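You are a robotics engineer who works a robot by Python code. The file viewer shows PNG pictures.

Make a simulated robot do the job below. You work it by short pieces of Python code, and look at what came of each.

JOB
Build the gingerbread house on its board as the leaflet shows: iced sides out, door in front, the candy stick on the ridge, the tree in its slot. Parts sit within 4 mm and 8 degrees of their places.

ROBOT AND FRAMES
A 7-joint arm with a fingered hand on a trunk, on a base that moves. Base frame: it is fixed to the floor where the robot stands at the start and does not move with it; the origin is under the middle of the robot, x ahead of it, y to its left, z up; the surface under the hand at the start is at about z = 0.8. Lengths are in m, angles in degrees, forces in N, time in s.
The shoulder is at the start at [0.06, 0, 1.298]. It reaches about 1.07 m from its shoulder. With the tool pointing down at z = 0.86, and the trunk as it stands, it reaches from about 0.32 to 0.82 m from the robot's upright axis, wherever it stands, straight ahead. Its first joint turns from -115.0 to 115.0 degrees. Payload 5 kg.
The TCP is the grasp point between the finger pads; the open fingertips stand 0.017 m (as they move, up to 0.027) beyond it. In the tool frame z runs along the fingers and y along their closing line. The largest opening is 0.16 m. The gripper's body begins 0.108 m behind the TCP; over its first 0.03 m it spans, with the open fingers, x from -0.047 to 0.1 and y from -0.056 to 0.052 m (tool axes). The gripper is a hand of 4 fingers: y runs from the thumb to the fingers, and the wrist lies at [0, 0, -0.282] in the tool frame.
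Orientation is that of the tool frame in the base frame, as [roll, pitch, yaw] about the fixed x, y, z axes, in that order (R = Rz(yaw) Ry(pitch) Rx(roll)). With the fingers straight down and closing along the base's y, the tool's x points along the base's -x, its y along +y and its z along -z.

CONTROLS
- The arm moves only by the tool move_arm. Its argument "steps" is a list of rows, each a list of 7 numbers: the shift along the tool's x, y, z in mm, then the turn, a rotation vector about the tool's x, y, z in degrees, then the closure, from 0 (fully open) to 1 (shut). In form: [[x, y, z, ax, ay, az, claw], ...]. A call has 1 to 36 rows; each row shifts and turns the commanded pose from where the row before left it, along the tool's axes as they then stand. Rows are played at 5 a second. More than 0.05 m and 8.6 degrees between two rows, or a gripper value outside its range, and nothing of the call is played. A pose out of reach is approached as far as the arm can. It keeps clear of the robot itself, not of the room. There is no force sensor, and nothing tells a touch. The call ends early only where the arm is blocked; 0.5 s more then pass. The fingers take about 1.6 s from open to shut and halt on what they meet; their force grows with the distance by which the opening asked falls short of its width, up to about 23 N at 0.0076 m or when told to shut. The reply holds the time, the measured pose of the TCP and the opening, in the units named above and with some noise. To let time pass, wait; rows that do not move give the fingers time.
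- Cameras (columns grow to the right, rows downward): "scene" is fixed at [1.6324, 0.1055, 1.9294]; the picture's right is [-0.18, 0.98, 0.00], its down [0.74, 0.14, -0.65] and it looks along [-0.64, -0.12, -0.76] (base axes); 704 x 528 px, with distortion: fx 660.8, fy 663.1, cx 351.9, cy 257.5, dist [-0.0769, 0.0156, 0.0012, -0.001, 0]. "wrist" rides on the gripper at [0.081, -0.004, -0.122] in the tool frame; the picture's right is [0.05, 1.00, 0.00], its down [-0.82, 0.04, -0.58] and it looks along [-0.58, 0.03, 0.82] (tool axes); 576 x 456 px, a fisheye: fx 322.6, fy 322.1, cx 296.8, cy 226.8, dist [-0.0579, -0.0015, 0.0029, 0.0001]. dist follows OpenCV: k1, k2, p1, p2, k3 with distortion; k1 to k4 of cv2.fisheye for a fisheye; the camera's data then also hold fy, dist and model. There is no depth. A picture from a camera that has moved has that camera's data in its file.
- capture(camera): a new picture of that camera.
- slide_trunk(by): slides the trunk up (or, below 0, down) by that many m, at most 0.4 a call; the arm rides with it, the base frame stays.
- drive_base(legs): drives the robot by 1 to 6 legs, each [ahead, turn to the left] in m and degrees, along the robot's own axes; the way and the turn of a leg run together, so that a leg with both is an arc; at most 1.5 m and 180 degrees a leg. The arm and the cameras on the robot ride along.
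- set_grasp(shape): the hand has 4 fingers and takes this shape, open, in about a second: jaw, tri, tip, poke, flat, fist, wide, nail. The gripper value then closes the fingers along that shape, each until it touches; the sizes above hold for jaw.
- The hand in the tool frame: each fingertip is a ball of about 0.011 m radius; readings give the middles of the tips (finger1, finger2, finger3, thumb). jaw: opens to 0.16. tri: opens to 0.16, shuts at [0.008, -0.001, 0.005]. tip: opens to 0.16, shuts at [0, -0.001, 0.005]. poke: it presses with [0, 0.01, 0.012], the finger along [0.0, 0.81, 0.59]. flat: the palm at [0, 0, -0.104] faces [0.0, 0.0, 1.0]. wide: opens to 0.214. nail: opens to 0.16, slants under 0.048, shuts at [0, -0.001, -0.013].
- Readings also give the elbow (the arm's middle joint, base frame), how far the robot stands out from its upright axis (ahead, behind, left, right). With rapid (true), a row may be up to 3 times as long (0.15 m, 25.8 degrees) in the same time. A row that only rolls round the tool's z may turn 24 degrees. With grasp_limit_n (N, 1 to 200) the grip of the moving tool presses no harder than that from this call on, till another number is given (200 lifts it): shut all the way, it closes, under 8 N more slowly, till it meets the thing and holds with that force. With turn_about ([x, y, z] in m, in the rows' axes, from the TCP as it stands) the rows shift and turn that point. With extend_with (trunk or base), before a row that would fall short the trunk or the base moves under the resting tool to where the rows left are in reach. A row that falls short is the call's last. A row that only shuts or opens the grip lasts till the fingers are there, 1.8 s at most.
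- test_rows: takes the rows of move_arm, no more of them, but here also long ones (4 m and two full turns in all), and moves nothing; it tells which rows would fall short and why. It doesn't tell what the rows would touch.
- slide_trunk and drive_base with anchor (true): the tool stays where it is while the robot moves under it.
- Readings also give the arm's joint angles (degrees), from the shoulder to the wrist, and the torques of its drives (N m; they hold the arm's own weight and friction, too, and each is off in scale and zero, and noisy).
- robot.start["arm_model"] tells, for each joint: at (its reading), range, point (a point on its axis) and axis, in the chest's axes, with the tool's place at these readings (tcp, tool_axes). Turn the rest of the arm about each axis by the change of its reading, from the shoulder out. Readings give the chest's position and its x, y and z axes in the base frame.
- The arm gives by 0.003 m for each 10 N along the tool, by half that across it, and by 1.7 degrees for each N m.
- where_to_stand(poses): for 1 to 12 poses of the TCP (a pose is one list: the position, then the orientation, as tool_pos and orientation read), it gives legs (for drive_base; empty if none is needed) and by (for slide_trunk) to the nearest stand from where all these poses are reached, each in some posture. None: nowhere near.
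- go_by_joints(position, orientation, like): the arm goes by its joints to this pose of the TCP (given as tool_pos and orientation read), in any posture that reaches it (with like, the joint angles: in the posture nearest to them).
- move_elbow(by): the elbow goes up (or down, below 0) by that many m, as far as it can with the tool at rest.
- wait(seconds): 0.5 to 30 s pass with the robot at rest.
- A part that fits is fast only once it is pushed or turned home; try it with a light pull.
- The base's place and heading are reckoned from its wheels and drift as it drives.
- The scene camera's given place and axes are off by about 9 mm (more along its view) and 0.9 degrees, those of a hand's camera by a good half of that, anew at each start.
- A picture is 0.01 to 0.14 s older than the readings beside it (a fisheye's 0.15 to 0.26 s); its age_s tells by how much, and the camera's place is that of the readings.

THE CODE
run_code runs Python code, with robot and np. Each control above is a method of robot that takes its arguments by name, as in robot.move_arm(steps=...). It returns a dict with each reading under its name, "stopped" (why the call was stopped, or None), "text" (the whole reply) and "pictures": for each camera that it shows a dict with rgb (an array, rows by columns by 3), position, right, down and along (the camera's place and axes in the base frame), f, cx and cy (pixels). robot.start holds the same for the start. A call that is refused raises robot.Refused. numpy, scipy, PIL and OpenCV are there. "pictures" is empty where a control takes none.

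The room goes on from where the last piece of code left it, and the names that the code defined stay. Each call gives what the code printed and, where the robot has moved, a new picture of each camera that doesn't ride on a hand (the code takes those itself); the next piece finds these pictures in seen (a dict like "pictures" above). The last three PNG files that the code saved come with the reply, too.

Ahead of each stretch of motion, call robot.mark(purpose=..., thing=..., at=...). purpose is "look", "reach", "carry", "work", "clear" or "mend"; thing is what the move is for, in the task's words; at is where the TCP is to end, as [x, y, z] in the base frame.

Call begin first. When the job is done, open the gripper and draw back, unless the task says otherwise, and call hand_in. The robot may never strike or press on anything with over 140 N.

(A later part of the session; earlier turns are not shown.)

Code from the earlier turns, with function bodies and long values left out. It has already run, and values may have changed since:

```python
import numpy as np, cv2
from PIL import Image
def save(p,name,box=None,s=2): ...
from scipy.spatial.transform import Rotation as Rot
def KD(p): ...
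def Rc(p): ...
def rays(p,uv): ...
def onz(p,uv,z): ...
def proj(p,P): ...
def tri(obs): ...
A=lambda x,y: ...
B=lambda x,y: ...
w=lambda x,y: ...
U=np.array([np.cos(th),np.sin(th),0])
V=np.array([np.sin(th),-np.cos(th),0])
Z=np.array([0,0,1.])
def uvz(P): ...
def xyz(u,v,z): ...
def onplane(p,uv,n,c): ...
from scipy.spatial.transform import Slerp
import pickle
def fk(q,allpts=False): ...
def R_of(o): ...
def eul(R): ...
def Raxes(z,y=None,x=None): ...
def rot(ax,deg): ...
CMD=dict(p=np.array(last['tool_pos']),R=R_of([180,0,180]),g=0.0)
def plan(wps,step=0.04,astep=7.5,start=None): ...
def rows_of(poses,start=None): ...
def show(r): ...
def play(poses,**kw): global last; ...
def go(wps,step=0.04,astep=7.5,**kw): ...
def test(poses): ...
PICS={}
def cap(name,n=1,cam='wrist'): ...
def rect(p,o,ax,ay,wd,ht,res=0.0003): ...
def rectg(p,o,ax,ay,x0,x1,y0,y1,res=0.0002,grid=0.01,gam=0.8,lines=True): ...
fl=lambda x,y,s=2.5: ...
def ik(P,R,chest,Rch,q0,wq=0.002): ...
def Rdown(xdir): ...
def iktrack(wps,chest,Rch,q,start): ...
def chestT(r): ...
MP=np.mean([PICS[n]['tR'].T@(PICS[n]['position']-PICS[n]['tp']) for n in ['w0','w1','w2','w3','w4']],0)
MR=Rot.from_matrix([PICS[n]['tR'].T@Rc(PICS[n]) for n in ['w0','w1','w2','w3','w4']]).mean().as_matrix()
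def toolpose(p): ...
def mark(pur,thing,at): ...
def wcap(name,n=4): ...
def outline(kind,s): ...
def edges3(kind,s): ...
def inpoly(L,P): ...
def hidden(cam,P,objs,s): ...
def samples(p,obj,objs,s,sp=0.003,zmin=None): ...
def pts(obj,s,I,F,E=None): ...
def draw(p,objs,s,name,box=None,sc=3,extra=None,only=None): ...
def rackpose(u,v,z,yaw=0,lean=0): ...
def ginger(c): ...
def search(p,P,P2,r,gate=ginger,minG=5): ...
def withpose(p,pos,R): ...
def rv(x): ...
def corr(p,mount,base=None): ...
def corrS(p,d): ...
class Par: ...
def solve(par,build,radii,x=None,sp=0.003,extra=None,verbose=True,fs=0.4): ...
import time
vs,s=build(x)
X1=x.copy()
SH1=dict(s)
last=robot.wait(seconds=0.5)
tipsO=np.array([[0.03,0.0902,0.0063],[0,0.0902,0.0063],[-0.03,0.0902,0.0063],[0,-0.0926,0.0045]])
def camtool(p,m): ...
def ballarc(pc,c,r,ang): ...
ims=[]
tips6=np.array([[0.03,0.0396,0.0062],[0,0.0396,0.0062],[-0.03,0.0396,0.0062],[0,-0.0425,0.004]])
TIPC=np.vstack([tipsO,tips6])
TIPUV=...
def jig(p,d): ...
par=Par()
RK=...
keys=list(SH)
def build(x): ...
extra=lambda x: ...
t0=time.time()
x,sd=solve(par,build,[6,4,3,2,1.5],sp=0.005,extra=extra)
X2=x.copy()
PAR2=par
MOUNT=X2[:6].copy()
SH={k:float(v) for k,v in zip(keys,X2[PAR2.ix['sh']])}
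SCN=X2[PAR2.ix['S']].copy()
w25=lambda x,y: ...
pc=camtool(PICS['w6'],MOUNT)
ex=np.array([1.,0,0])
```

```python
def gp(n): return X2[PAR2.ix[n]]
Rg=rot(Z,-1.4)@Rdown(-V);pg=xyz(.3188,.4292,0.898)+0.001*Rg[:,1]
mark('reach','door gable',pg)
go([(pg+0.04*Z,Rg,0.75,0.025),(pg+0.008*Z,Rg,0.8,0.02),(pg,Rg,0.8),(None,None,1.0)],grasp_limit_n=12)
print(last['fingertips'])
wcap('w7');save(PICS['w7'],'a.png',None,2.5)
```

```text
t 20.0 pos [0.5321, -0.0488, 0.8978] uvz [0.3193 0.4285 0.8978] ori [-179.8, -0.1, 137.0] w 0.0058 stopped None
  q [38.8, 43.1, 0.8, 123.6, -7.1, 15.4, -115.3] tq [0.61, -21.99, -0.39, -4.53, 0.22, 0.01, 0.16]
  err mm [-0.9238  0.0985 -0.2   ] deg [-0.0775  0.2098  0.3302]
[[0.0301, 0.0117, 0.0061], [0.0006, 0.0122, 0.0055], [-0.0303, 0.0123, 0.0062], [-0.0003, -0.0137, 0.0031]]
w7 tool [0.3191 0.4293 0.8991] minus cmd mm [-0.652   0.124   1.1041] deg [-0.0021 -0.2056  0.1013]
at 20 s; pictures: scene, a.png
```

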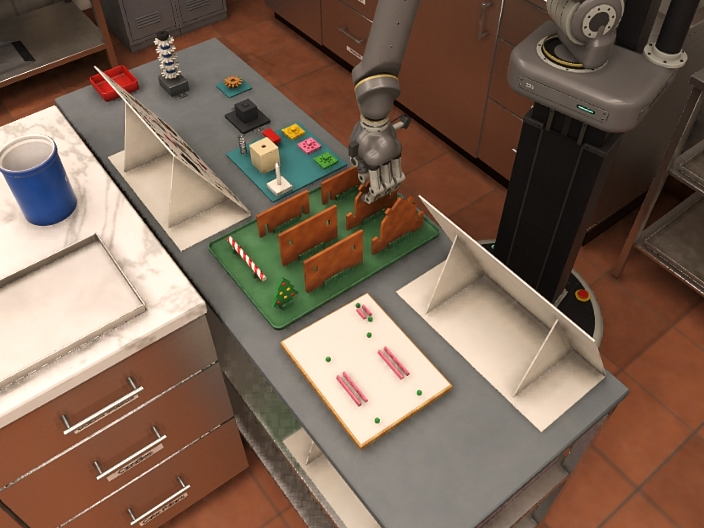

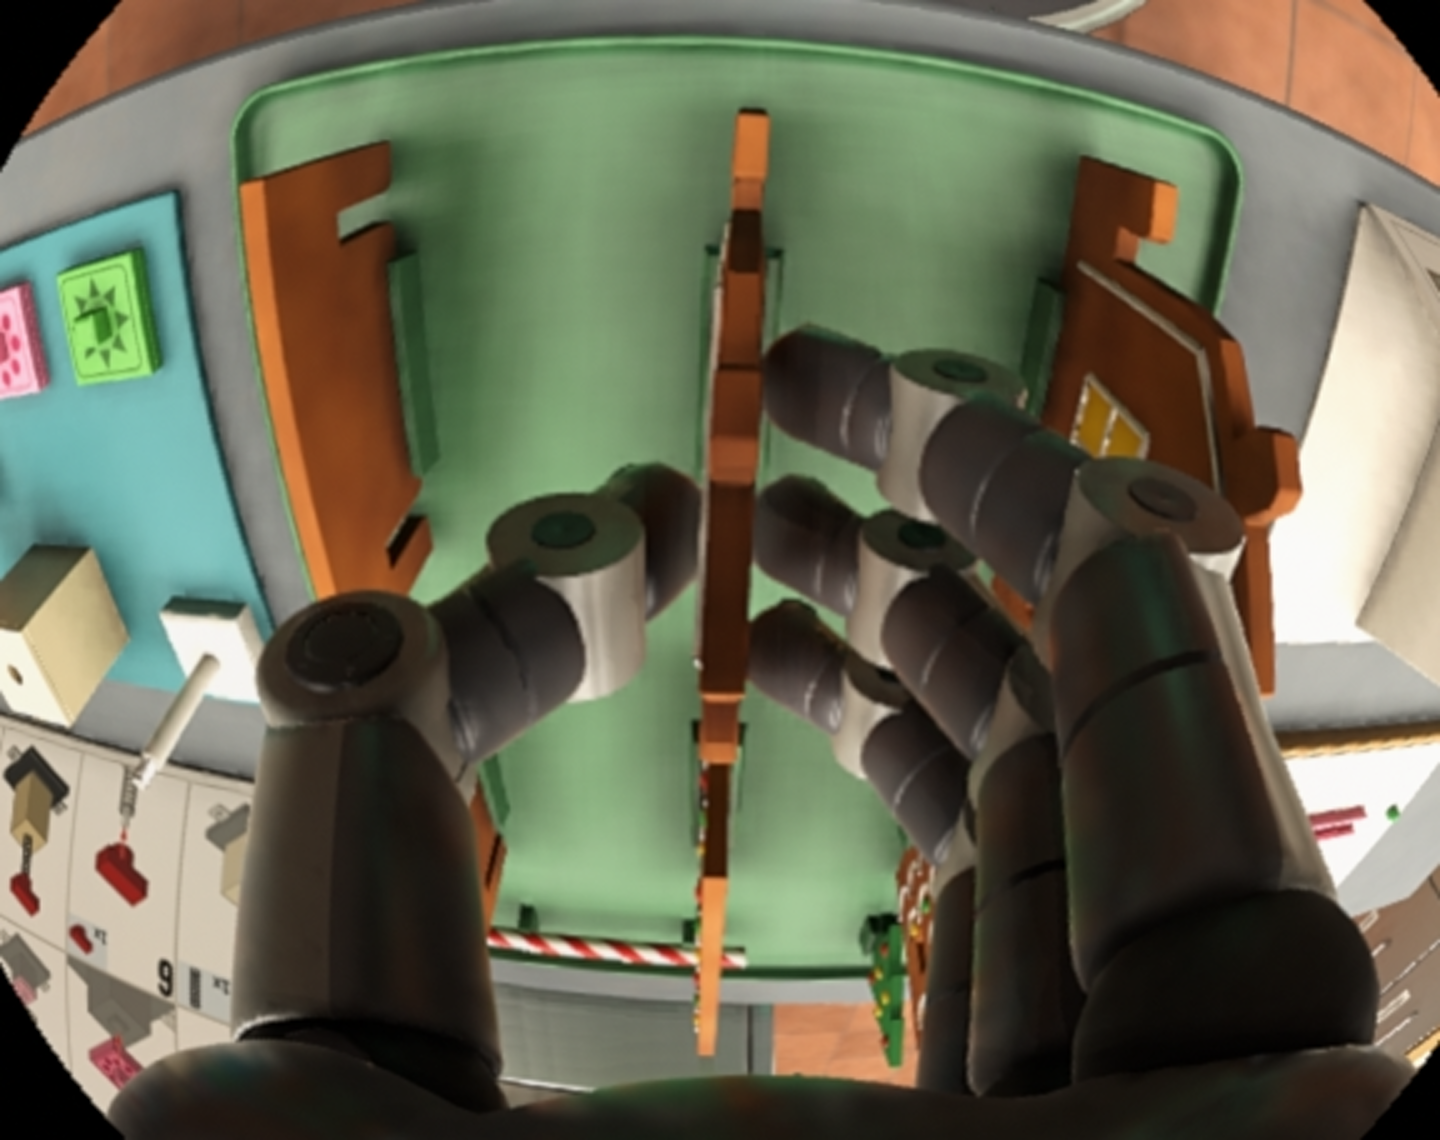

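```python
SC=corrS(PICS['s0'],SCN)
def blob(p,uv,r,fn):
    x,y=int(round(uv[0])),int(round(uv[1]));im=p['rgb'][y-r:y+r+1,x-r:x+r+1].astype(float);wt=fn(im);gy,gx=np.mgrid[y-r:y+r+1,x-r:x+r+1]
    return np.array([(gx*wt).sum(),(gy*wt).sum()])/wt.sum(),wt.sum()
green=lambda im:np.clip((im[...,1]-im[...,0]+8)/55,0,1)
DOTS=[blob(SC,B(*b),4,green)[0] for b in [(490,177),(551,246),(546,325),(341,446),(796,613),(586,752)]]
for z in (0.812,0.816): print(uvz(onz(SC,DOTS,z)))
print('rails',uvz(onz(SC,[B(595,406),B(712,542),B(626,388),B(742,522),B(388,532),B(500,676),B(420,514),B(532,655)],0.816)))
def smooth(wps,step=0.04,astep=7.5,rad=0.05,start=None,ease=True):
    """rows through waypoints with rounded corners and eased ends"""
    s=start or CMD;P=[s['p']];R=[s['R']];G=[s['g']]
    for p,r,g in wps: P.append(P[-1] if p is None else np.array(p,float));R.append(R[-1] if r is None else r);G.append(G[-1] if g is None else g)
    ang=[np.degrees(np.linalg.norm(Rot.from_matrix(a.T@b).as_rotvec())) for a,b in zip(R,R[1:])]
    L=[max(np.linalg.norm(b-a)/step,an/astep,1e-3) for a,b,an in zip(P,P[1:],ang)];T=np.r_[0,np.cumsum(L)]
    sl=Slerp(T,Rot.from_matrix(R));P=np.array(P);lin=lambda t:np.stack([np.interp(t,T,P[:,k]) for k in range(3)],-1)
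    n=int(np.ceil(T[-1]+(1.0 if ease else 0)));wv=np.ones(n)
    if ease and n>=3: wv[0]=wv[-1]=0.5
    ts=np.cumsum(wv)/wv.sum()*T[-1];out=[]
    for t in ts:
        h=min(rad/step,t,T[-1]-t);tt=np.clip(t+np.linspace(-h,h,9),0,T[-1])
        out.append((lin(tt).mean(0),sl(tt).mean().as_matrix(),float(np.interp(t,T,G))))
    return out
Rf=rot(Z,-3.6)@Rdown(U)
mark('carry','door gable',xyz(.664,.653,.905))
ps=smooth([(CMD['p']+0.15*Z,None,1),(xyz(.39,.60,1.05),rot(Z,40)@Rf,1),(xyz(.54,.665,1.03),Rf,1),(xyz(.66,.654,.96),Rf,1)],rad=0.03)
print(len(ps));test(ps)
```

```text
[[0.5068 0.6246 0.812 ]
 [0.552  0.6277 0.812 ]
 [0.5808 0.6548 0.812 ]
 [0.5743 0.755  0.812 ]
 [0.7432 0.6644 0.812 ]
 [0.7373 0.7646 0.812 ]]
[[0.5091 0.6265 0.816 ]
 [0.5542 0.6296 0.816 ]
 [0.5829 0.6566 0.816 ]
 [0.5764 0.7565 0.816 ]
 [0.7447 0.6662 0.816 ]
 [0.7388 0.766  0.816 ]]
rails [[0.6255 0.6659 0.816 ]
 [0.7014 0.6707 0.816 ]
 [0.6268 0.6508 0.816 ]
 [0.7021 0.6557 0.816 ]
 [0.6194 0.7657 0.816 ]
 [0.6949 0.771  0.816 ]
 [0.6209 0.751  0.816 ]
 [0.6956 0.756  0.816 ]]
21
every row is in reach
fingertips at the last pose, as now bent (base frame): [[0.957, 0.065, 0.954], [0.935, 0.044, 0.954], [0.914, 0.023, 0.954], [0.917, 0.063, 0.957]]
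at 20 s; pictures: scene
```

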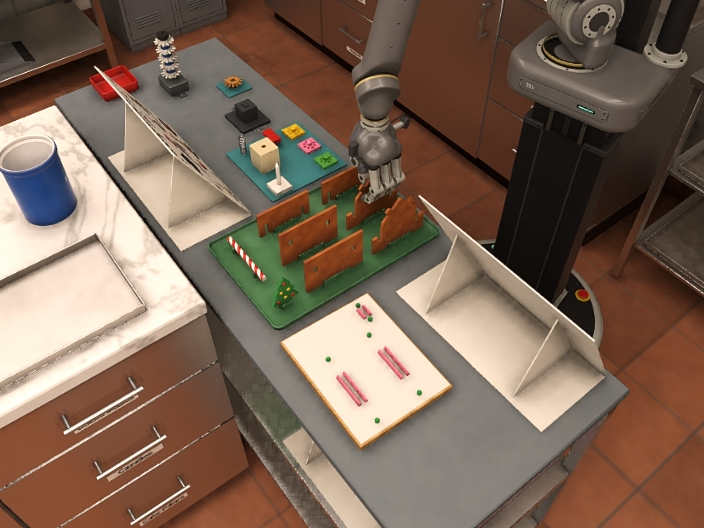

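```python
Rf=rot(Z,-3.4)@Rdown(U)
mark('carry','door gable',xyz(.663,.661,.906))
ps=smooth([(CMD['p']+0.15*Z,None,1),(xyz(.39,.60,1.05),rot(Z,40)@Rf,1),(xyz(.54,.665,1.03),Rf,1),(xyz(.655,.662,.985),Rf,1),(xyz(.663,.662,.95),Rf,1)],rad=0.03)
play(ps);print(last['fingertips'])
wcap('w8');cap('s8',4,'scene');save(PICS['w8'],'a.png',None,2.5);save(PICS['s8'],'b.png',(270,200,470,460),4)
```

```text
t 25.0 pos [0.9347, 0.0505, 0.9504] uvz [0.6622 0.6616 0.9504] ori [179.9, 0.1, 44.9] w 0.0044 stopped None
  q [-13.3, 55.5, -16.7, 82.9, 6.0, 51.8, -8.8] tq [0.49, -30.02, -4.11, -8.76, 0.22, -0.09, 0.16]
  err mm [-0.834  -0.3836  0.4   ] deg [-0.1414  0.0005  0.2301]
[[0.0301, 0.0117, 0.0061], [0.0006, 0.0122, 0.0055], [-0.0303, 0.0123, 0.0062], [-0.0001, -0.0144, 0.0034]]
w8 tool [0.6623 0.6617 0.9504] minus cmd mm [-0.6772 -0.2615  0.3574] deg [-0.0458 -0.1056  0.2231]
at 25 s; pictures: scene, a.png, b.png
```

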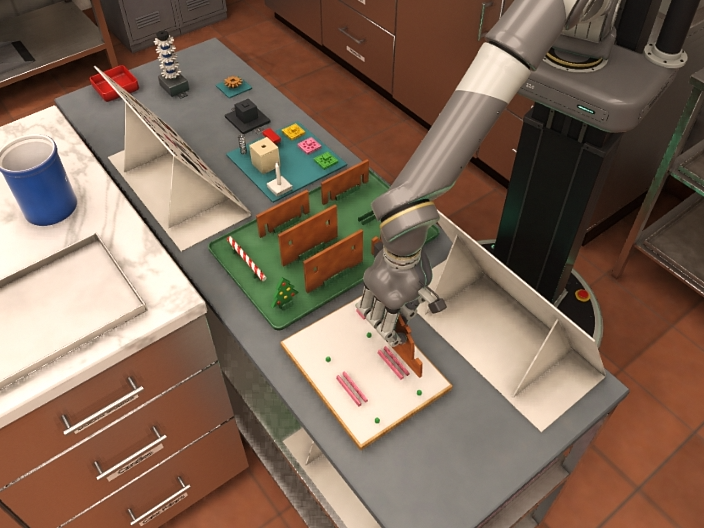

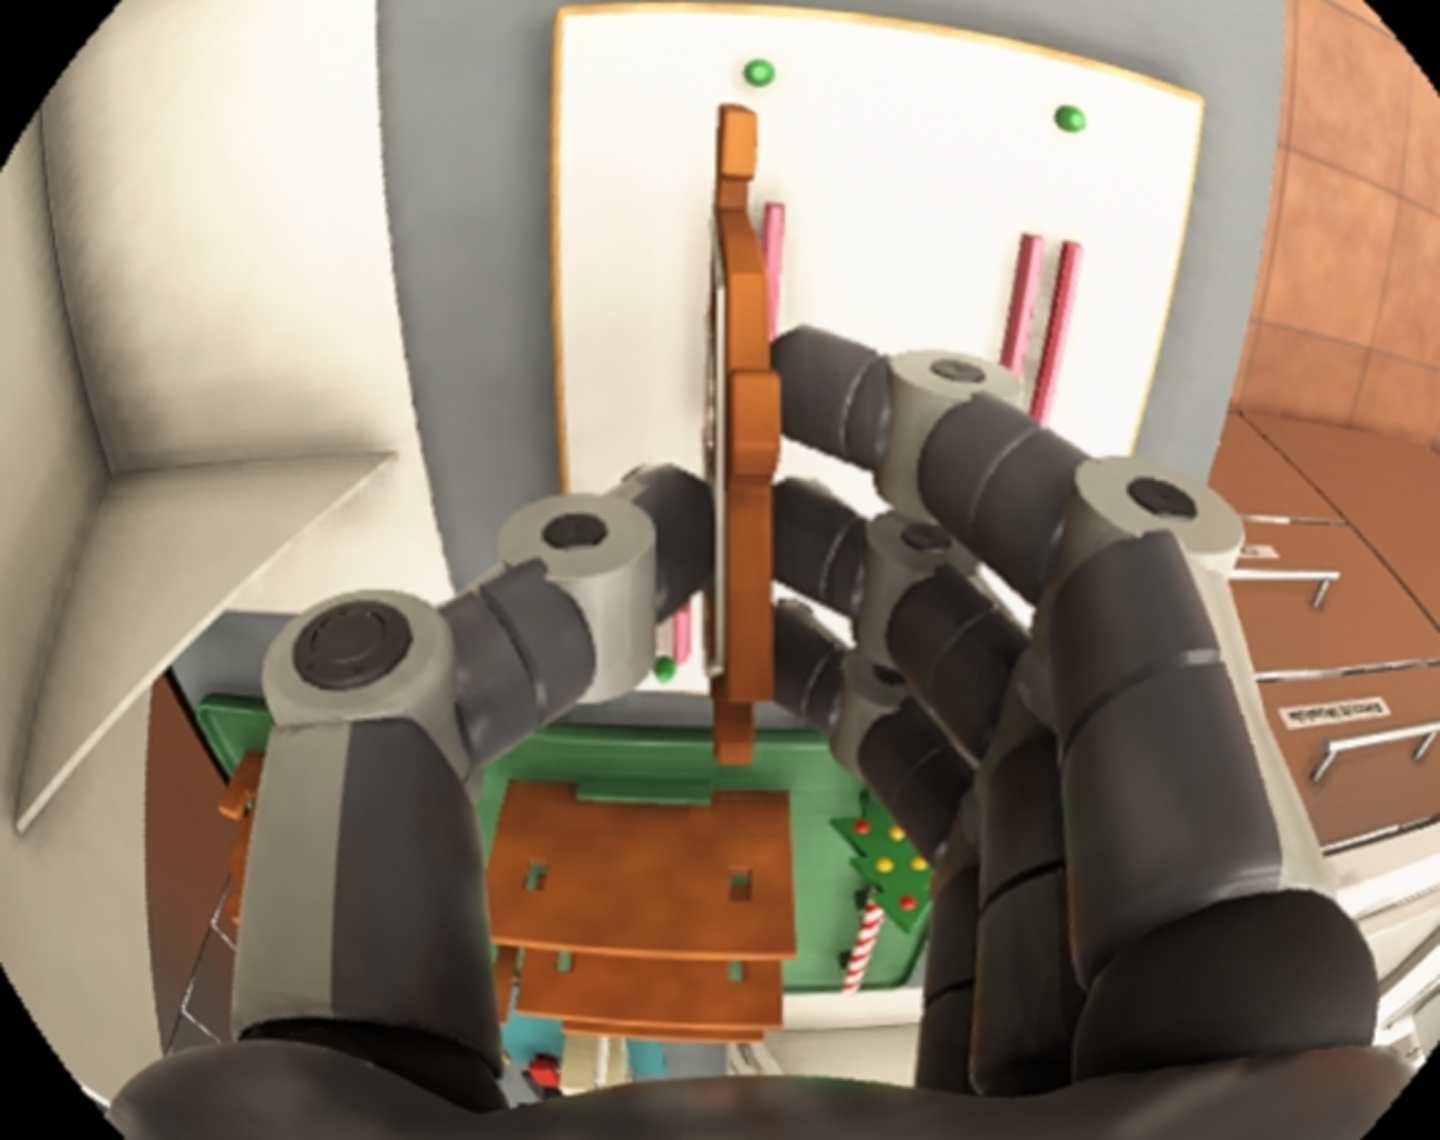

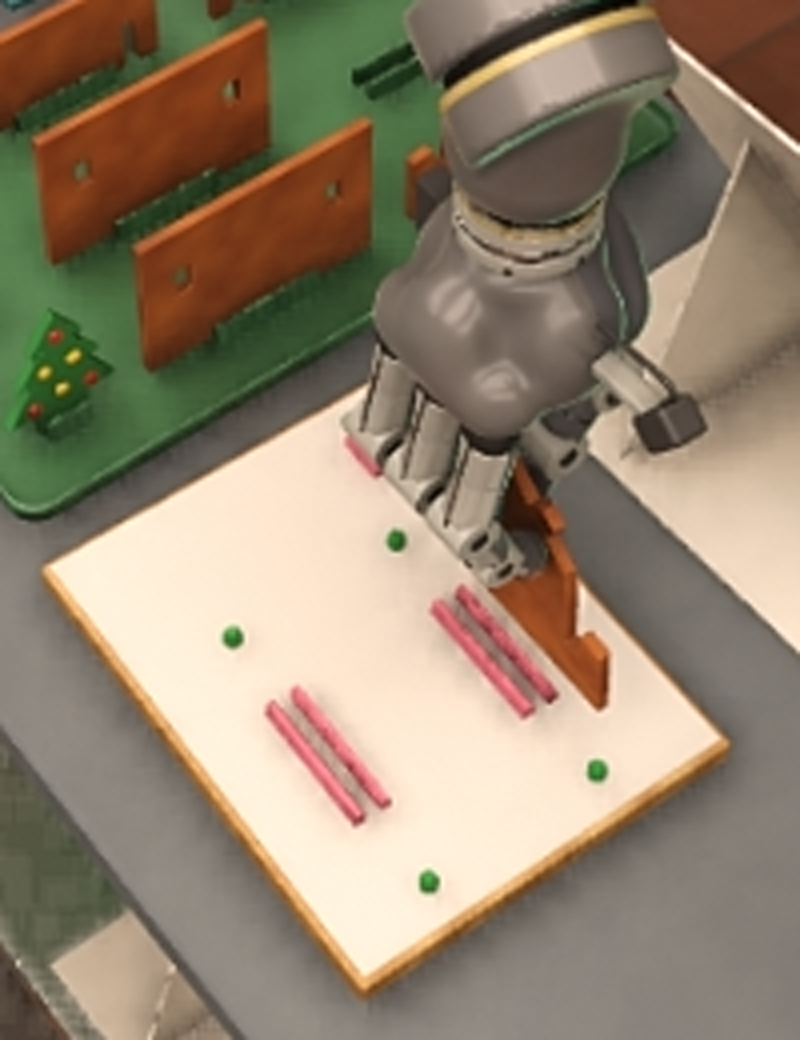

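```python
def WC(n): return corr(PICS[n],MOUNT)
def SCn(n): return corrS(PICS[n],SCN)
def fingermask(p,extra_px=2):
    """rough mask of the hand in a wrist picture: capsules along the fingers"""
    pc=camtool(p,MOUNT);m=np.zeros(p['rgb'].shape[:2],np.uint8)
    for i,t in enumerate(p['tips']):
        sg=-1 if i==3 else 1
        for c,r in [(t,0.011)]:
            cv2.fillPoly(m,[np.round(proj(pc,ballarc(pc,np.array(c),r,np.arange(0,360,10)))).astype(np.int32)],1)
    return m>0
def fit(names,free,fixed=(),radii=(5,3,2,1.5),sp=0.002,jg=(.3,.1),zmin=None,useFixed=True,verbose=True):
    """free: list of (kind,o,R,sigmas[6]) in the part's own axes; returns the fitted parts"""
    par=Par()
    for i,f in enumerate(free): par.add(i,np.zeros(6),f[3])
    for n in names: par.add(n,np.zeros(6),[jg[0]]*3+[jg[1]]*3 if n[0]=='w' else [.3]*3+[.02]*3)
    base={n:(WC(n) if n[0]=='w' else SCn(n)) for n in names}
    for b in base.values(): b['f32']=b['rgb'].astype(np.float32)
    cen=dict(gable=np.array([0,0,.06]),wall=np.array([0,0,.035]),roof=np.array([0,0,.05]),tree=np.array([0,0,.045]))
    def mk(x):
        ob=[]
        for i,(k,o,R,_) in enumerate(free):
            d=x[par.ix[i]];R1=R@rv(d[3:]);ob.append((k,o+R@(cen[k]+d[:3]/1000)-R1@cen[k],R1))
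        return ob
    def build(x):
        ob=mk(x)+list(fixed);tg=range(len(ob) if useFixed else len(free))
        return [((jig if n[0]=='w' else corrS)(base[n],x[par.ix[n]]),ob,tg,zmin) for n in names],SH
    x,sd=solve(par,build,list(radii),sp=sp,verbose=verbose);vs,_=build(x)
    if verbose:
        for n in par.ix: print(' ',n,x[par.ix[n]].round(2),'sd',sd[par.ix[n]].round(2))
    return mk(x),{n:v[0] for n,v in zip(names,vs)}
RACK={n:(RK[n][0],*rackpose(gp(n)[0]/1000,gp(n)[1]/1000,gp('z')[0]/1000,gp(n)[2])) for n in RK}
def inhand(ob,p):
    tp,tR=toolpose(p);return (ob[0],tR.T@(ob[1]-tp),tR.T@ob[2])
def toworld(h,p):
    tp,tR=toolpose(p);return (h[0],tp+tR@h[1],tR@h[2])
def tilt(ob,ax,deg,about):
    k,o,R=ob;R1=R@rot(ax,deg);a=np.array(about);return (k,o+R@a-R1@a,R1)
H=inhand(RACK['g1'],PICS['w7']);g0=tilt(toworld(H,PICS['w8']),[1,0,0],-4.5,[0,0,.088])
ob,vw=fit(['w8','s8'],[(*g0,[2,3,2,5,1.5,1.5])],[RACK['r1'],RACK['r2']])
H1=inhand(ob[0],PICS['w8']);print(H[1]*1000,H1[1]*1000,np.degrees(Rot.from_matrix(H1[2]@H[2].T).as_rotvec()))
draw(vw['w8'],ob+[RACK['r1'],RACK['r2']],SH,'a.png',(180,0,480,430),3);draw(vw['s8'],ob,SH,'b.png',(370,300,450,400),8)
gW=lambda im:np.clip((im[...,1]-im[...,0]+0)/50,0,1)
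for k,wp in [(4,w25(759,72)),(5,w25(1070,118)),(0,w25(665,669))]:
    c=blob(vw['w8'],wp,9,gW)[0];X_,e=tri([(vw['w8'],c),(SC,DOTS[k])]);print(k,c,uvz(X_),e)
```

```text
view 0 866 med 0.18; view 1 1017 med 0.09; 
  0 [-0.08  0.5   1.01  0.8   0.33  0.08] sd [0.24 0.17 0.48 0.07 0.21 0.08]
  w8 [ 0.16 -0.35  0.03  0.06 -0.01  0.21] sd [0.19 0.18 0.22 0.05 0.05 0.03]
  s8 [ 0.07 -0.05  0.   -0.    0.    0.  ] sd [0.2  0.09 0.22 0.02 0.02 0.02]
[ 0.1289  0.0167 94.4106] [ 0.5638 -5.479  93.2548] [ 3.7008  0.3377 -0.0735]
4 [303.7921  28.4604] [0.7468 0.6687 0.8217] [0.0, 0.0]
5 [428.4702  47.1504] [0.7409 0.7681 0.8218] [0.0, 0.0]
0 [265.693  267.9807] [0.5131 0.6298 0.8224] [0.0002, 0.0002]
at 25 s; pictures: a.png, b.png
```

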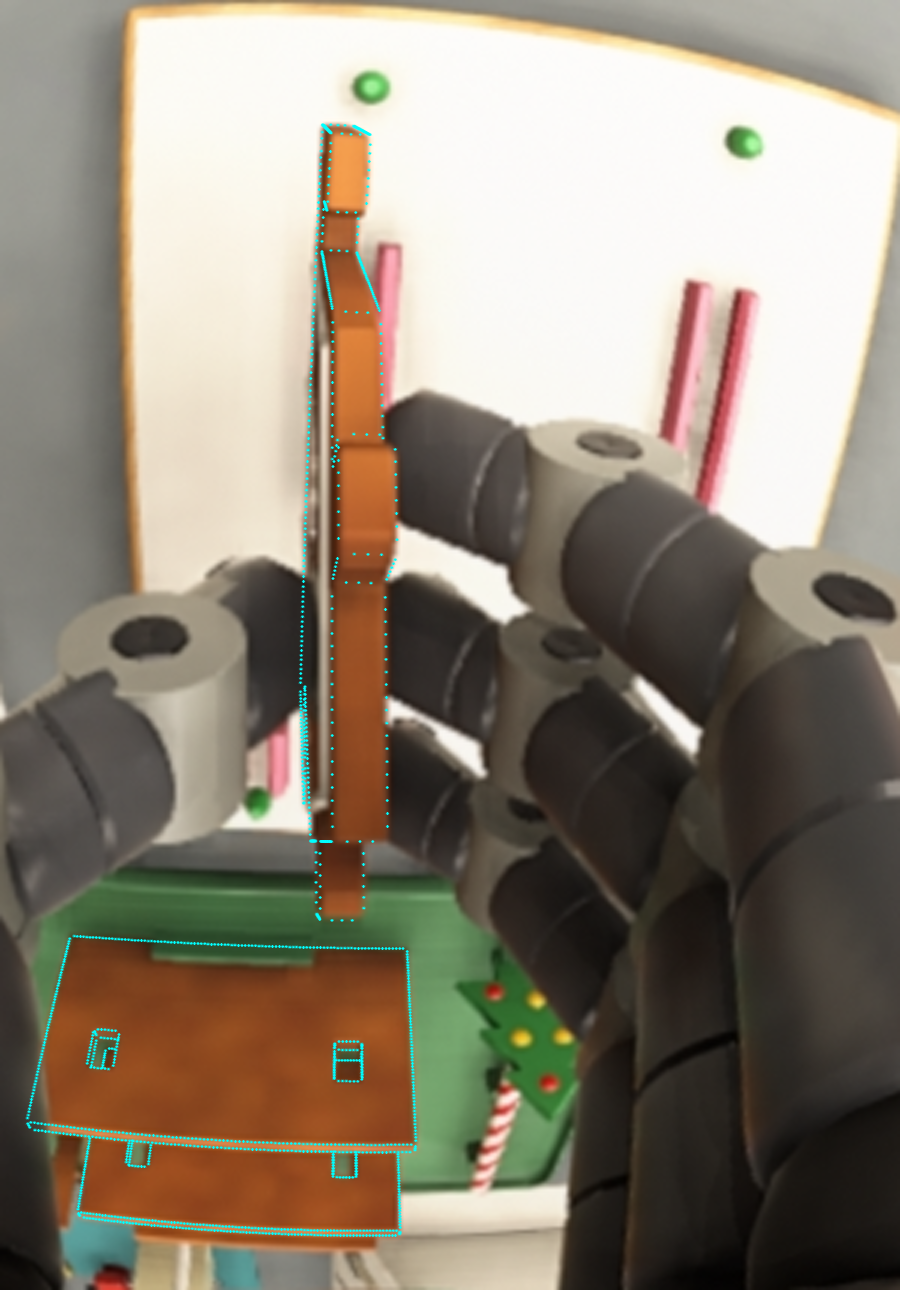

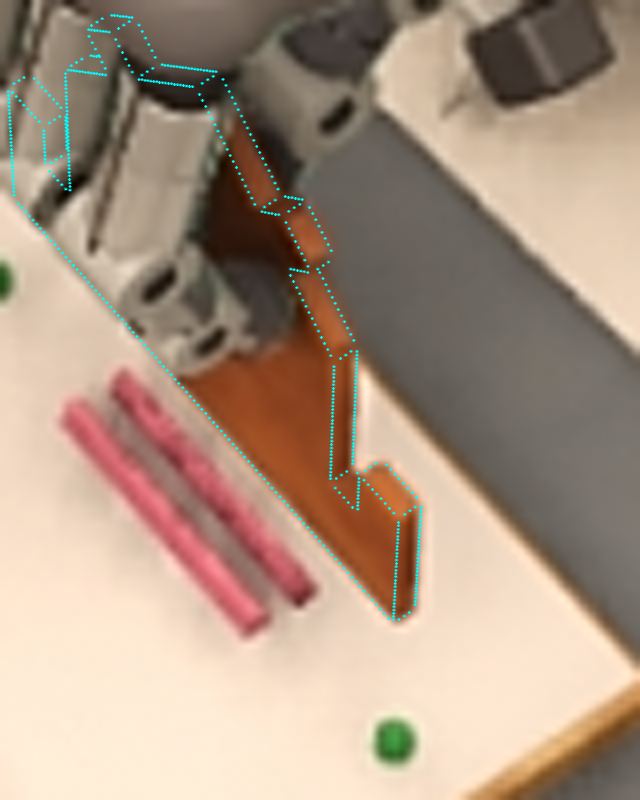

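```python
W8=vw['w8']
D3=onz(SC,DOTS,0.8219);print(uvz(D3))
HC=D3[2:].mean(0);a=(D3[4]-D3[2])+(D3[5]-D3[3]);b=(D3[3]-D3[2])+(D3[5]-D3[4])
ya=np.degrees(np.arctan2(a[1],a[0]))-48.07;yb=np.degrees(np.arctan2(b[1],b[0]))+41.93;print(uvz(HC),ya,yb,np.linalg.norm(a)/2,np.linalg.norm(b)/2)
BY=(ya*2+yb)/3;BU=rot(Z,BY)@U;BV=rot(Z,BY)@V
print((D3-HC)@np.c_[BU,BV]*1000)
o=HC*[1,1,0]
for z in (0.816,):
    a_=rectg(W8,o+z*Z,BU,BV,-0.02,0.13,-0.12,0.12,0.00025,gam=1.6);b_=rectg(SC,o+z*Z,BU,BV,-0.02,0.13,-0.12,0.12,0.00025,gam=1.6)
    Image.fromarray(np.hstack([a_,b_])).save('a.png')
```

```text
[[0.5125 0.6293 0.8219]
 [0.5574 0.6324 0.8219]
 [0.5859 0.6593 0.8219]
 [0.5795 0.7586 0.8219]
 [0.7469 0.6688 0.8219]
 [0.741  0.7681 0.8219]]
[0.6633 0.7137 0.8219] -3.3805717875355157 -3.548416529622216 0.16150972602068994 0.0995271145615431
[[-155.5759  -75.1619]
 [-110.5909  -74.8037]
 [ -80.5302  -49.694 ]
 [ -80.9794   49.8517]
 [  80.7246  -49.833 ]
 [  80.7851   49.6752]]
at 25 s; pictures: a.png
```

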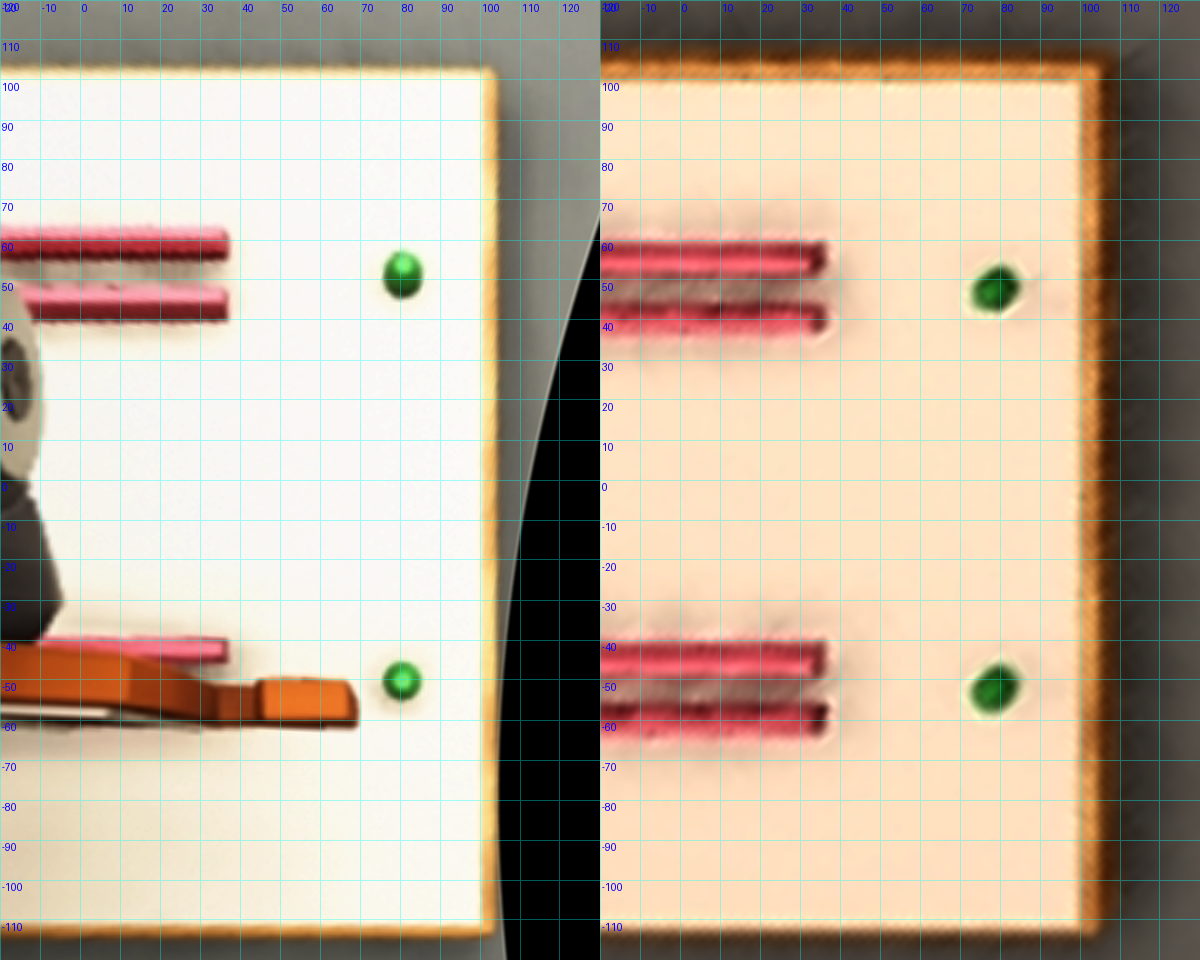

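```python
ZB=0.8175;HO=np.array([HC[0],HC[1],ZB])
def bxyz(a,b,z): return HO+(a*BU+b*BV+z*Z)/1000
def objR(n,z=Z):
    n=np.array(n,float);z=np.array(z,float);return np.c_[np.cross(n,z),n,z]
def inboard(ob,ref=None):
    k,o,R=ob;M=np.c_[BU,BV,Z];s='at %s'%np.round((o-HO)@M*1000,1)
    if ref is not None: s+=' off %s turn %s'%(np.round((o-ref[1])@M*1000,1),np.round(np.degrees(Rot.from_matrix(R@ref[2].T).as_rotvec())@M,2))
    return s
def cmdfor(target,ob,p):
    """commanded pose that moves the held part from ob (seen in picture p) to target"""
    D=target[2]@ob[2].T;return target[1]+D@(p['cp']-ob[1]),D@p['cR']
TG=dict(g1=('gable',bxyz(0,-50,0),objR(BV)),g2=('gable',bxyz(0,50,0),objR(-BV)))
print(inboard(ob[0],TG['g1']))
pt,Rt=cmdfor(TG['g1'],ob[0],PICS['w8']);print(uvz(pt),eul(Rt))
mark('carry','door gable',pt)
go([(pt+0.011*Z,Rt,1,0.012)])
wcap('w9');cap('s9',4,'scene')
g0=toworld(H1,PICS['w9'])
ob,vw=fit(['w9','s9'],[(*g0,[1,1,1,1.5,1,1])],[RACK['r1'],RACK['r2']],radii=(3,2,1.5))
print(inboard(ob[0],TG['g1']))
EX=np.array([bxyz(a,b,4.4) for a in (-80.75,80.75) for b in (-49.8,49.8)])
draw(vw['w9'],ob,SH,'a.png',(200,0,500,330),3.5,extra=EX);draw(vw['s9'],ob,SH,'b.png',(360,310,450,410),8,extra=EX)
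```

```text
at [ -3.8 -57.2  39.6] off [-3.8 -7.2 39.6] turn [3.44 0.23 0.22]
[0.667  0.6639 0.9106] [176.5553   0.2264  44.4443]
t 26.1 pos [0.9392, 0.051, 0.9212] uvz [0.6655 0.6646 0.9212] ori [176.8, 0.2, 44.3] w 0.0044 stopped None
  q [-14.1, 57.3, -16.4, 84.7, 9.0, 44.0, -6.0] tq [0.33, -29.98, -3.81, -8.4, 0.24, -0.15, 0.16]
  err mm [-0.4014 -1.63   -0.371 ] deg [ 0.1934  0.1522 -0.1452]
w9 tool [0.6655 0.664  0.9232] minus cmd mm [-1.4735  0.1557  1.6093] deg [ 0.2361 -0.0782  0.0147]
view 0 824 med 0.18; view 1 1044 med 0.09; 
  0 [-0.12  0.04 -1.45 -0.19  0.39  0.03] sd [0.21 0.16 0.35 0.07 0.18 0.07]
  w9 [ 0.43  0.02 -0.32  0.   -0.    0.06] sd [0.18 0.18 0.22 0.05 0.05 0.03]
  s9 [-0.05 -0.06 -0.02  0.   -0.01  0.01] sd [0.2  0.09 0.22 0.02 0.02 0.02]
at [ -0.2 -50.1  10.8] off [-0.2 -0.1 10.8] turn [ 0.47  0.41 -0.18]
at 26 s; pictures: scene, a.png, b.png
```

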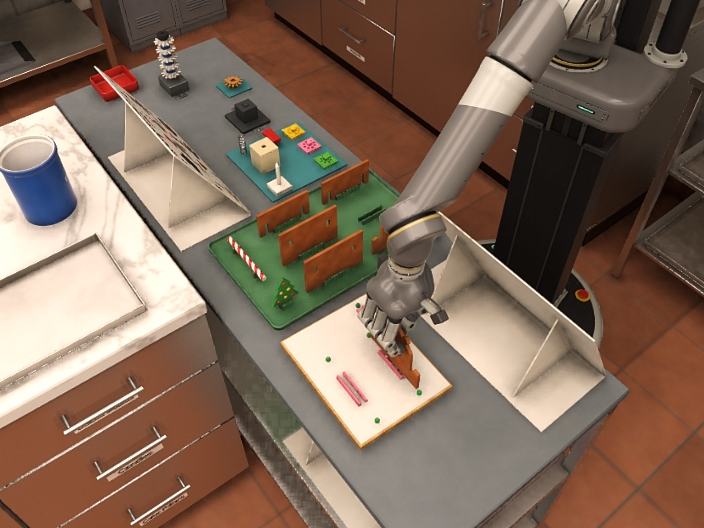

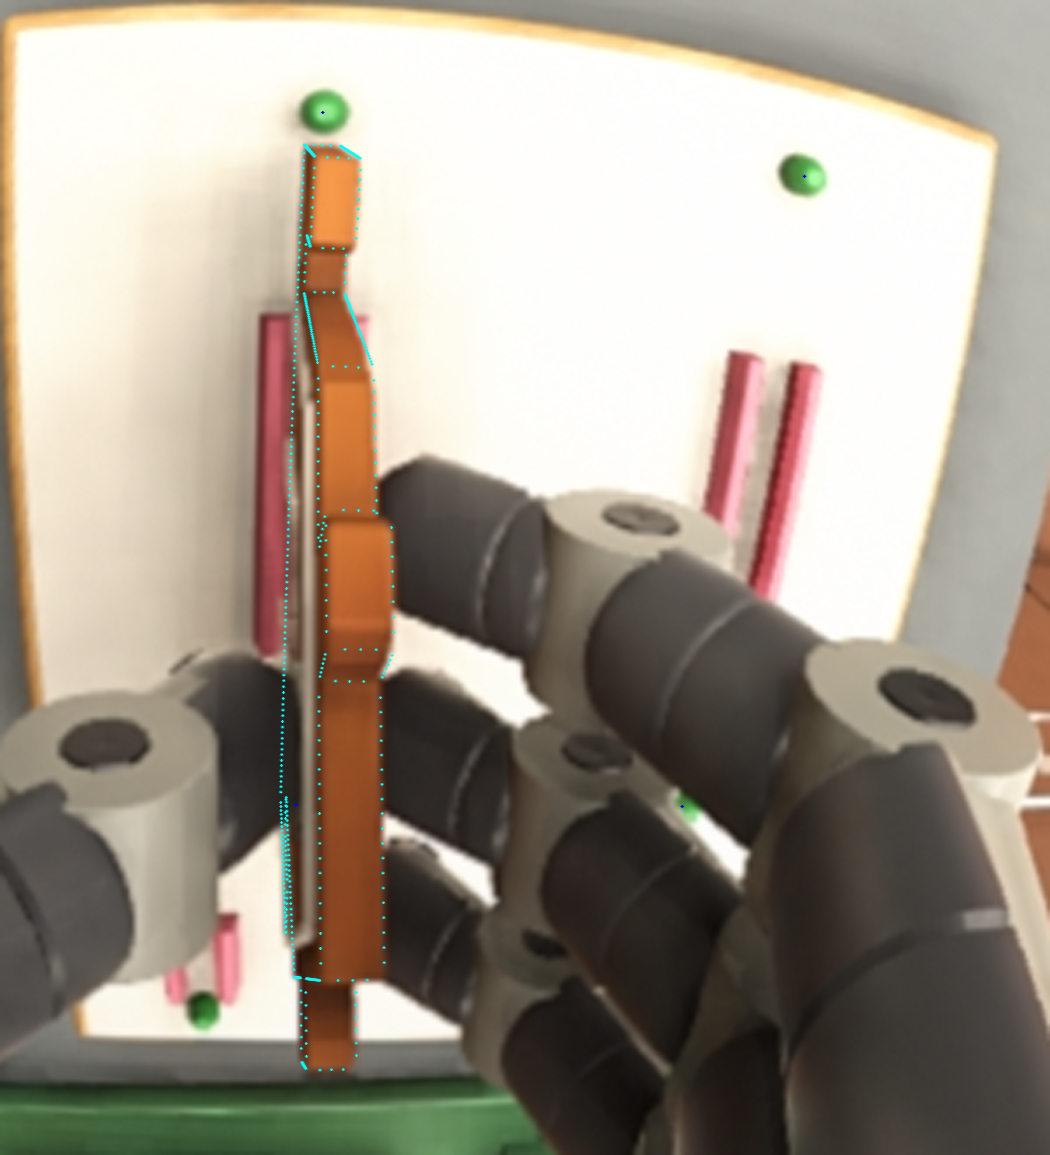

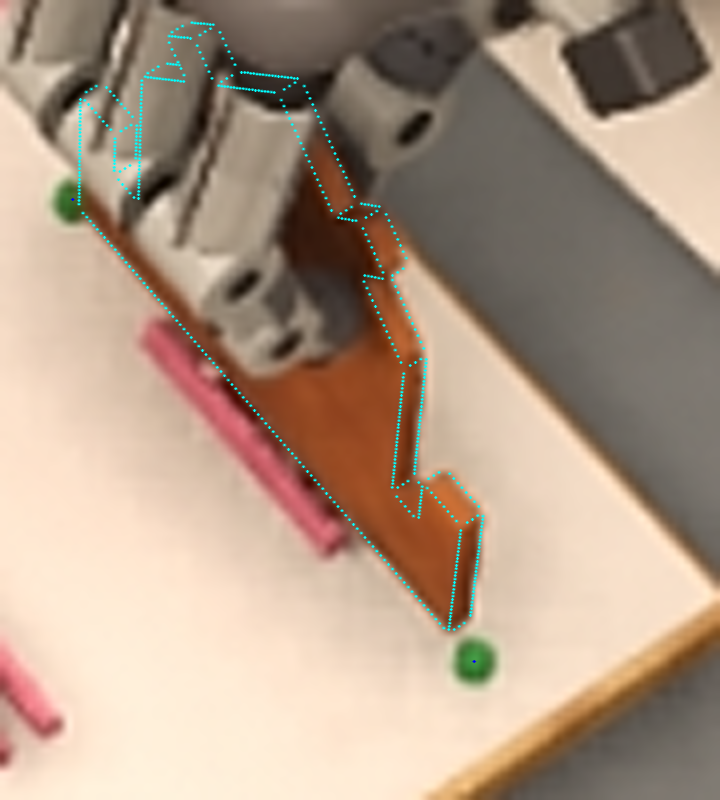

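```python
pt,Rt=cmdfor(TG['g1'],ob[0],PICS['w9']);H1=inhand(ob[0],PICS['w9'])
go([(pt-0.0008*Z,Rt,1,0.005)])
wcap('w10');cap('s10',4,'scene')
ob,vw=fit(['w10','s10'],[(*TG['g1'],[1,1,2,1.5,1,1])],[RACK['r1'],RACK['r2']],radii=(3,2,1.5),zmin=0.009)
print(inboard(ob[0],TG['g1']));H2=inhand(ob[0],PICS['w10']);print((H2[1]-H1[1])*1000)
draw(vw['w10'],ob,SH,'a.png',(200,0,500,330),3,extra=EX);draw(vw['s10'],ob,SH,'b.png',(360,310,450,410),8,extra=EX)
```

```text
t 27.0 pos [0.9392, 0.0538, 0.9124] uvz [0.6676 0.6628 0.9124] ori [176.0, 0.6, 44.5] w 0.0047 stopped None
  q [-14.8, 58.2, -16.6, 84.9, 9.5, 42.0, -4.8] tq [-0.24, -28.02, -4.07, -7.62, 0.3, -0.13, 0.26]
  err mm [-0.577   0.1063  2.4563] deg [-0.0323 -0.0825 -0.1176]
w10 tool [0.6681 0.6636 0.9132] minus cmd mm [0.1282 0.3461 3.2943] deg [-0.1357 -0.1673 -0.2979]
view 0 700 med 0.19; view 1 962 med 0.08; 
  0 [-0.31  0.09  0.55 -0.    0.12 -0.34] sd [0.21 0.17 0.36 0.08 0.16 0.08]
  w10 [ 0.02 -0.42 -0.29  0.13 -0.03  0.31] sd [0.19 0.18 0.22 0.06 0.05 0.03]
  s10 [ 0.09 -0.05  0.03 -0.    0.    0.01] sd [0.2  0.09 0.22 0.02 0.02 0.02]
at [  0.4 -49.9   0.5] off [0.4 0.1 0.5] turn [ 0.    0.12 -0.34]
[-1.0481 -0.6523  0.3004]
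at 27 s; pictures: scene, a.png, b.png
```

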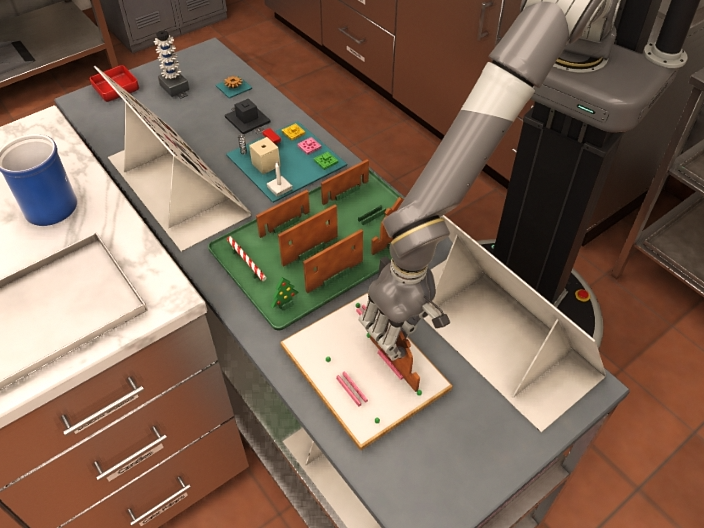

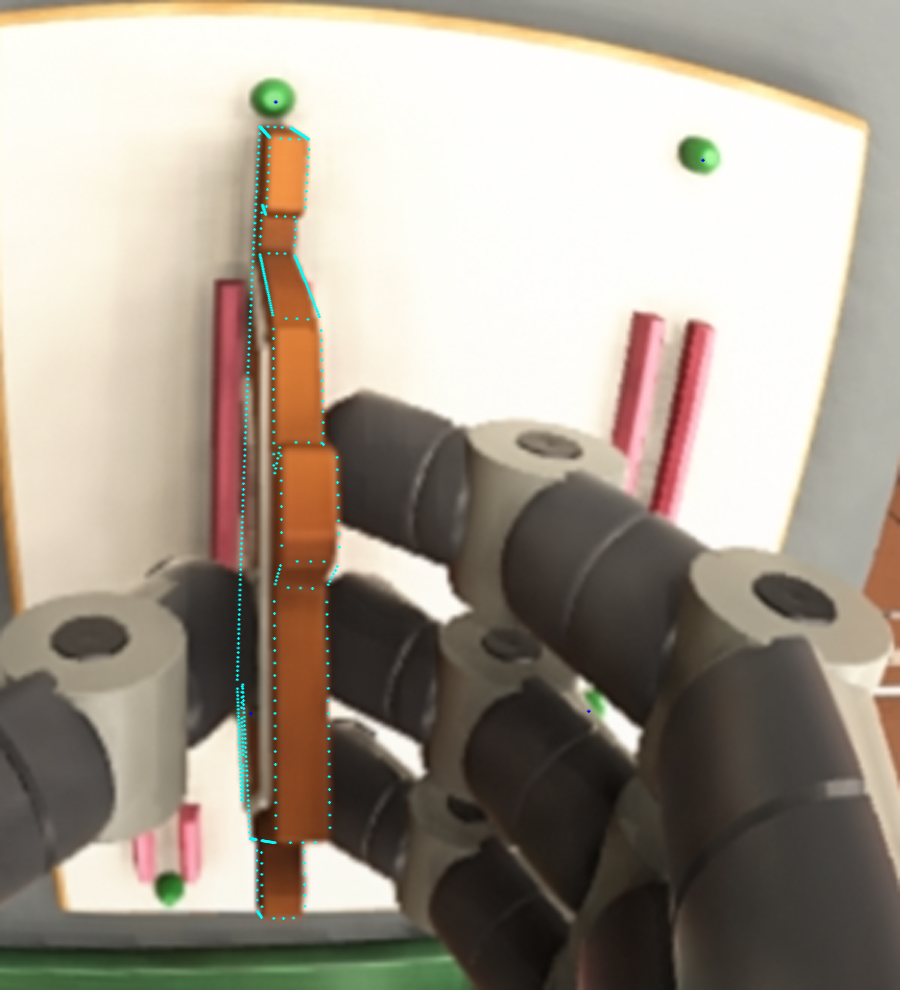

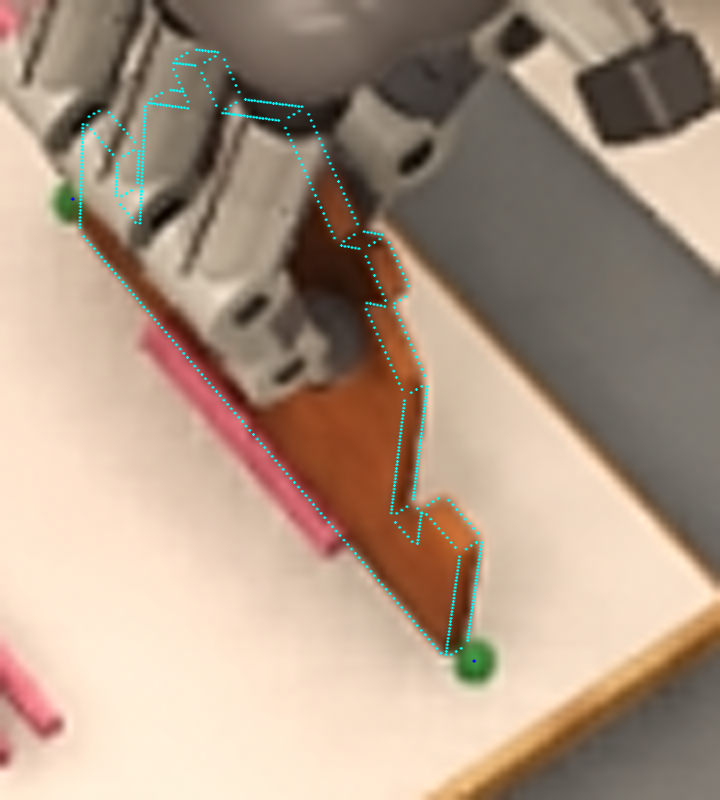

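```python
print('leaflet corner',[uvz(a) if i==0 else a for i,a in enumerate(tri([(WC('w6'),w25(1243,158)),(WC('w5'),w25(1162,40)),(WC('w2'),w(983,160))][:2]))], uvz(onz(WC('w6'),[w25(1243,158)],0.803)))
print('leaflet top corner',uvz(tri([(WC('w9'),w25(0,0)),(SC,(419,196))][1:]+[(W8,w25(20,828))])[0]))
ZB=0.818;HO[2]=ZB;TG=dict(g1=('gable',bxyz(0,-50,0),objR(BV)),g2=('gable',bxyz(0,50,0),objR(-BV)))
Rg=rot(Z,-1.3)@Rdown(V);pg=RACK['g2'][1]+0.0935*Z+0.001*Rg[:,1]
p0=CMD['p'].copy()
ps1=plan([(p0+0.001*Z,None,0.76)])
s1=dict(p=ps1[-1][0],R=ps1[-1][1],g=0.76)
ps2=smooth([(p0+0.085*Z,None,0.76),(xyz(.52,.66,1.02),rot(Z,55)@Rg,0.76),(xyz(.41,.57,1.01),rot(Z,5)@Rg,0.76),(pg+0.09*Z,Rg,0.76)],start=s1,rad=0.03)
test(ps1+ps2)
```

```text
leaflet corner [array([0.5296, 0.3434, 0.8051]), [0.0001, 0.0001]] [[0.5311 0.3434 0.803 ]]
leaflet top corner [0.5278 0.427  0.9966]
every row is in reach
fingertips at the last pose, as now bent (base frame): [[0.609, -0.012, 0.982], [0.588, 0.009, 0.982], [0.566, 0.029, 0.982], [0.605, 0.028, 0.984]]
at 27 s; pictures: scene
```

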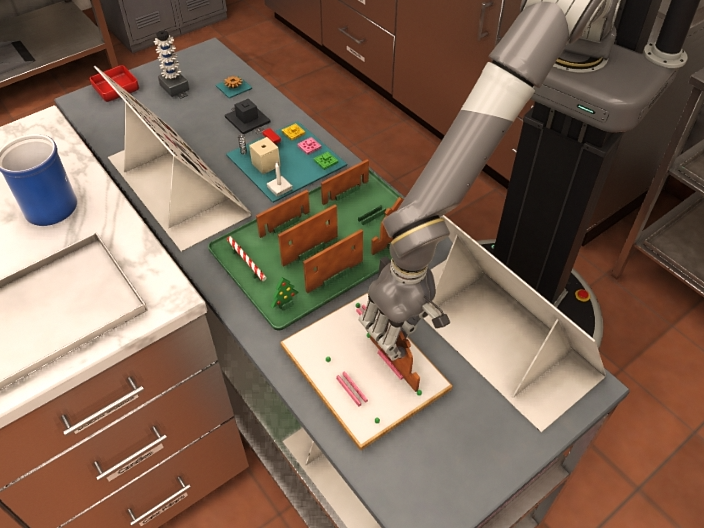

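```python
mark('clear','door gable',p0+0.085*Z)
ps1=plan([(None,None,0.76)]);play(ps1)
mark('reach','window gable',pg)
ps2=smooth([(p0+0.085*Z,None,0.76),(xyz(.52,.66,1.02),rot(Z,55)@Rg,0.76),(xyz(.41,.57,1.01),rot(Z,5)@Rg,0.76),(pg+0.085*Z,Rg,0.76)],rad=0.03)
play(ps2)
wcap('w11');cap('s11',4,'scene')
ob,vw=fit(['w11','s11'],[(*RACK['g2'],[2,2,1,.3,.3,.5]),(*TG['g1'],[1,1,1,2,.3,1])],[RACK[k] for k in ('r1','r2','wA','wB')],radii=(3,2,1.5),zmin=0.011,sp=0.003)
print(inboard(ob[1],TG['g1']),uvz(ob[0][1]))
draw(vw['w11'],ob,SH,'a.png',None,2.5);draw(vw['s11'],ob,SH,'b.png',(330,280,460,430),7,extra=EX)
```

```text
t 28.4 pos [0.9385, 0.0524, 0.9113] uvz [0.6661 0.6632 0.9113] ori [175.9, 0.8, 44.5] w 0.0393 stopped None
  q [-14.8, 58.3, -16.6, 85.0, 9.5, 41.8, -4.8] tq [0.01, -29.87, -4.76, -8.07, 0.14, -0.15, 0.18]
  err mm [-1.277  -1.2937  1.3563] deg [-0.2439 -0.0101 -0.1162]
t 32.4 pos [0.5956, 0.0168, 0.9827] uvz [0.4105 0.4319 0.9827] ori [179.9, -0.3, -43.5] w 0.0396 stopped None
  q [-7.8, 34.6, -37.2, 131.2, 39.1, 32.4, 27.6] tq [-0.23, -17.03, -5.31, -5.54, 0.05, 0.03, 0.22]
  err mm [-0.9622 -1.935  -0.494 ] deg [-0.2787 -0.1494 -0.2703]
w11 tool [0.4107 0.4316 0.9841] minus cmd mm [-1.8662  0.2935  0.9386] deg [-0.2667 -0.0354 -0.1403]
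view 0 293 med 0.15; view 1 1420 med 0.10; 
  0 [ 0.35  0.09  0.04 -0.04  0.03 -0.27] sd [0.3  0.21 0.41 0.13 0.21 0.13]
  1 [-0.18 -0.08 -0.03 -0.05  0.04 -0.33] sd [0.45 0.41 0.82 0.18 0.21 0.15]
  w11 [ 0.05 -0.46  0.36 -0.18  0.17  0.3 ] sd [0.24 0.22 0.25 0.06 0.06 0.05]
  s11 [ 0.01 -0.02  0.   -0.   -0.   -0.  ] sd [0.21 0.1  0.22 0.02 0.02 0.02]
at [  0.2 -50.1  -0. ] off [ 0.2 -0.1 -0. ] turn [ 0.05  0.04 -0.33] [0.4136 0.4316 0.8047]
at 32 s; pictures: scene, a.png, b.png
```

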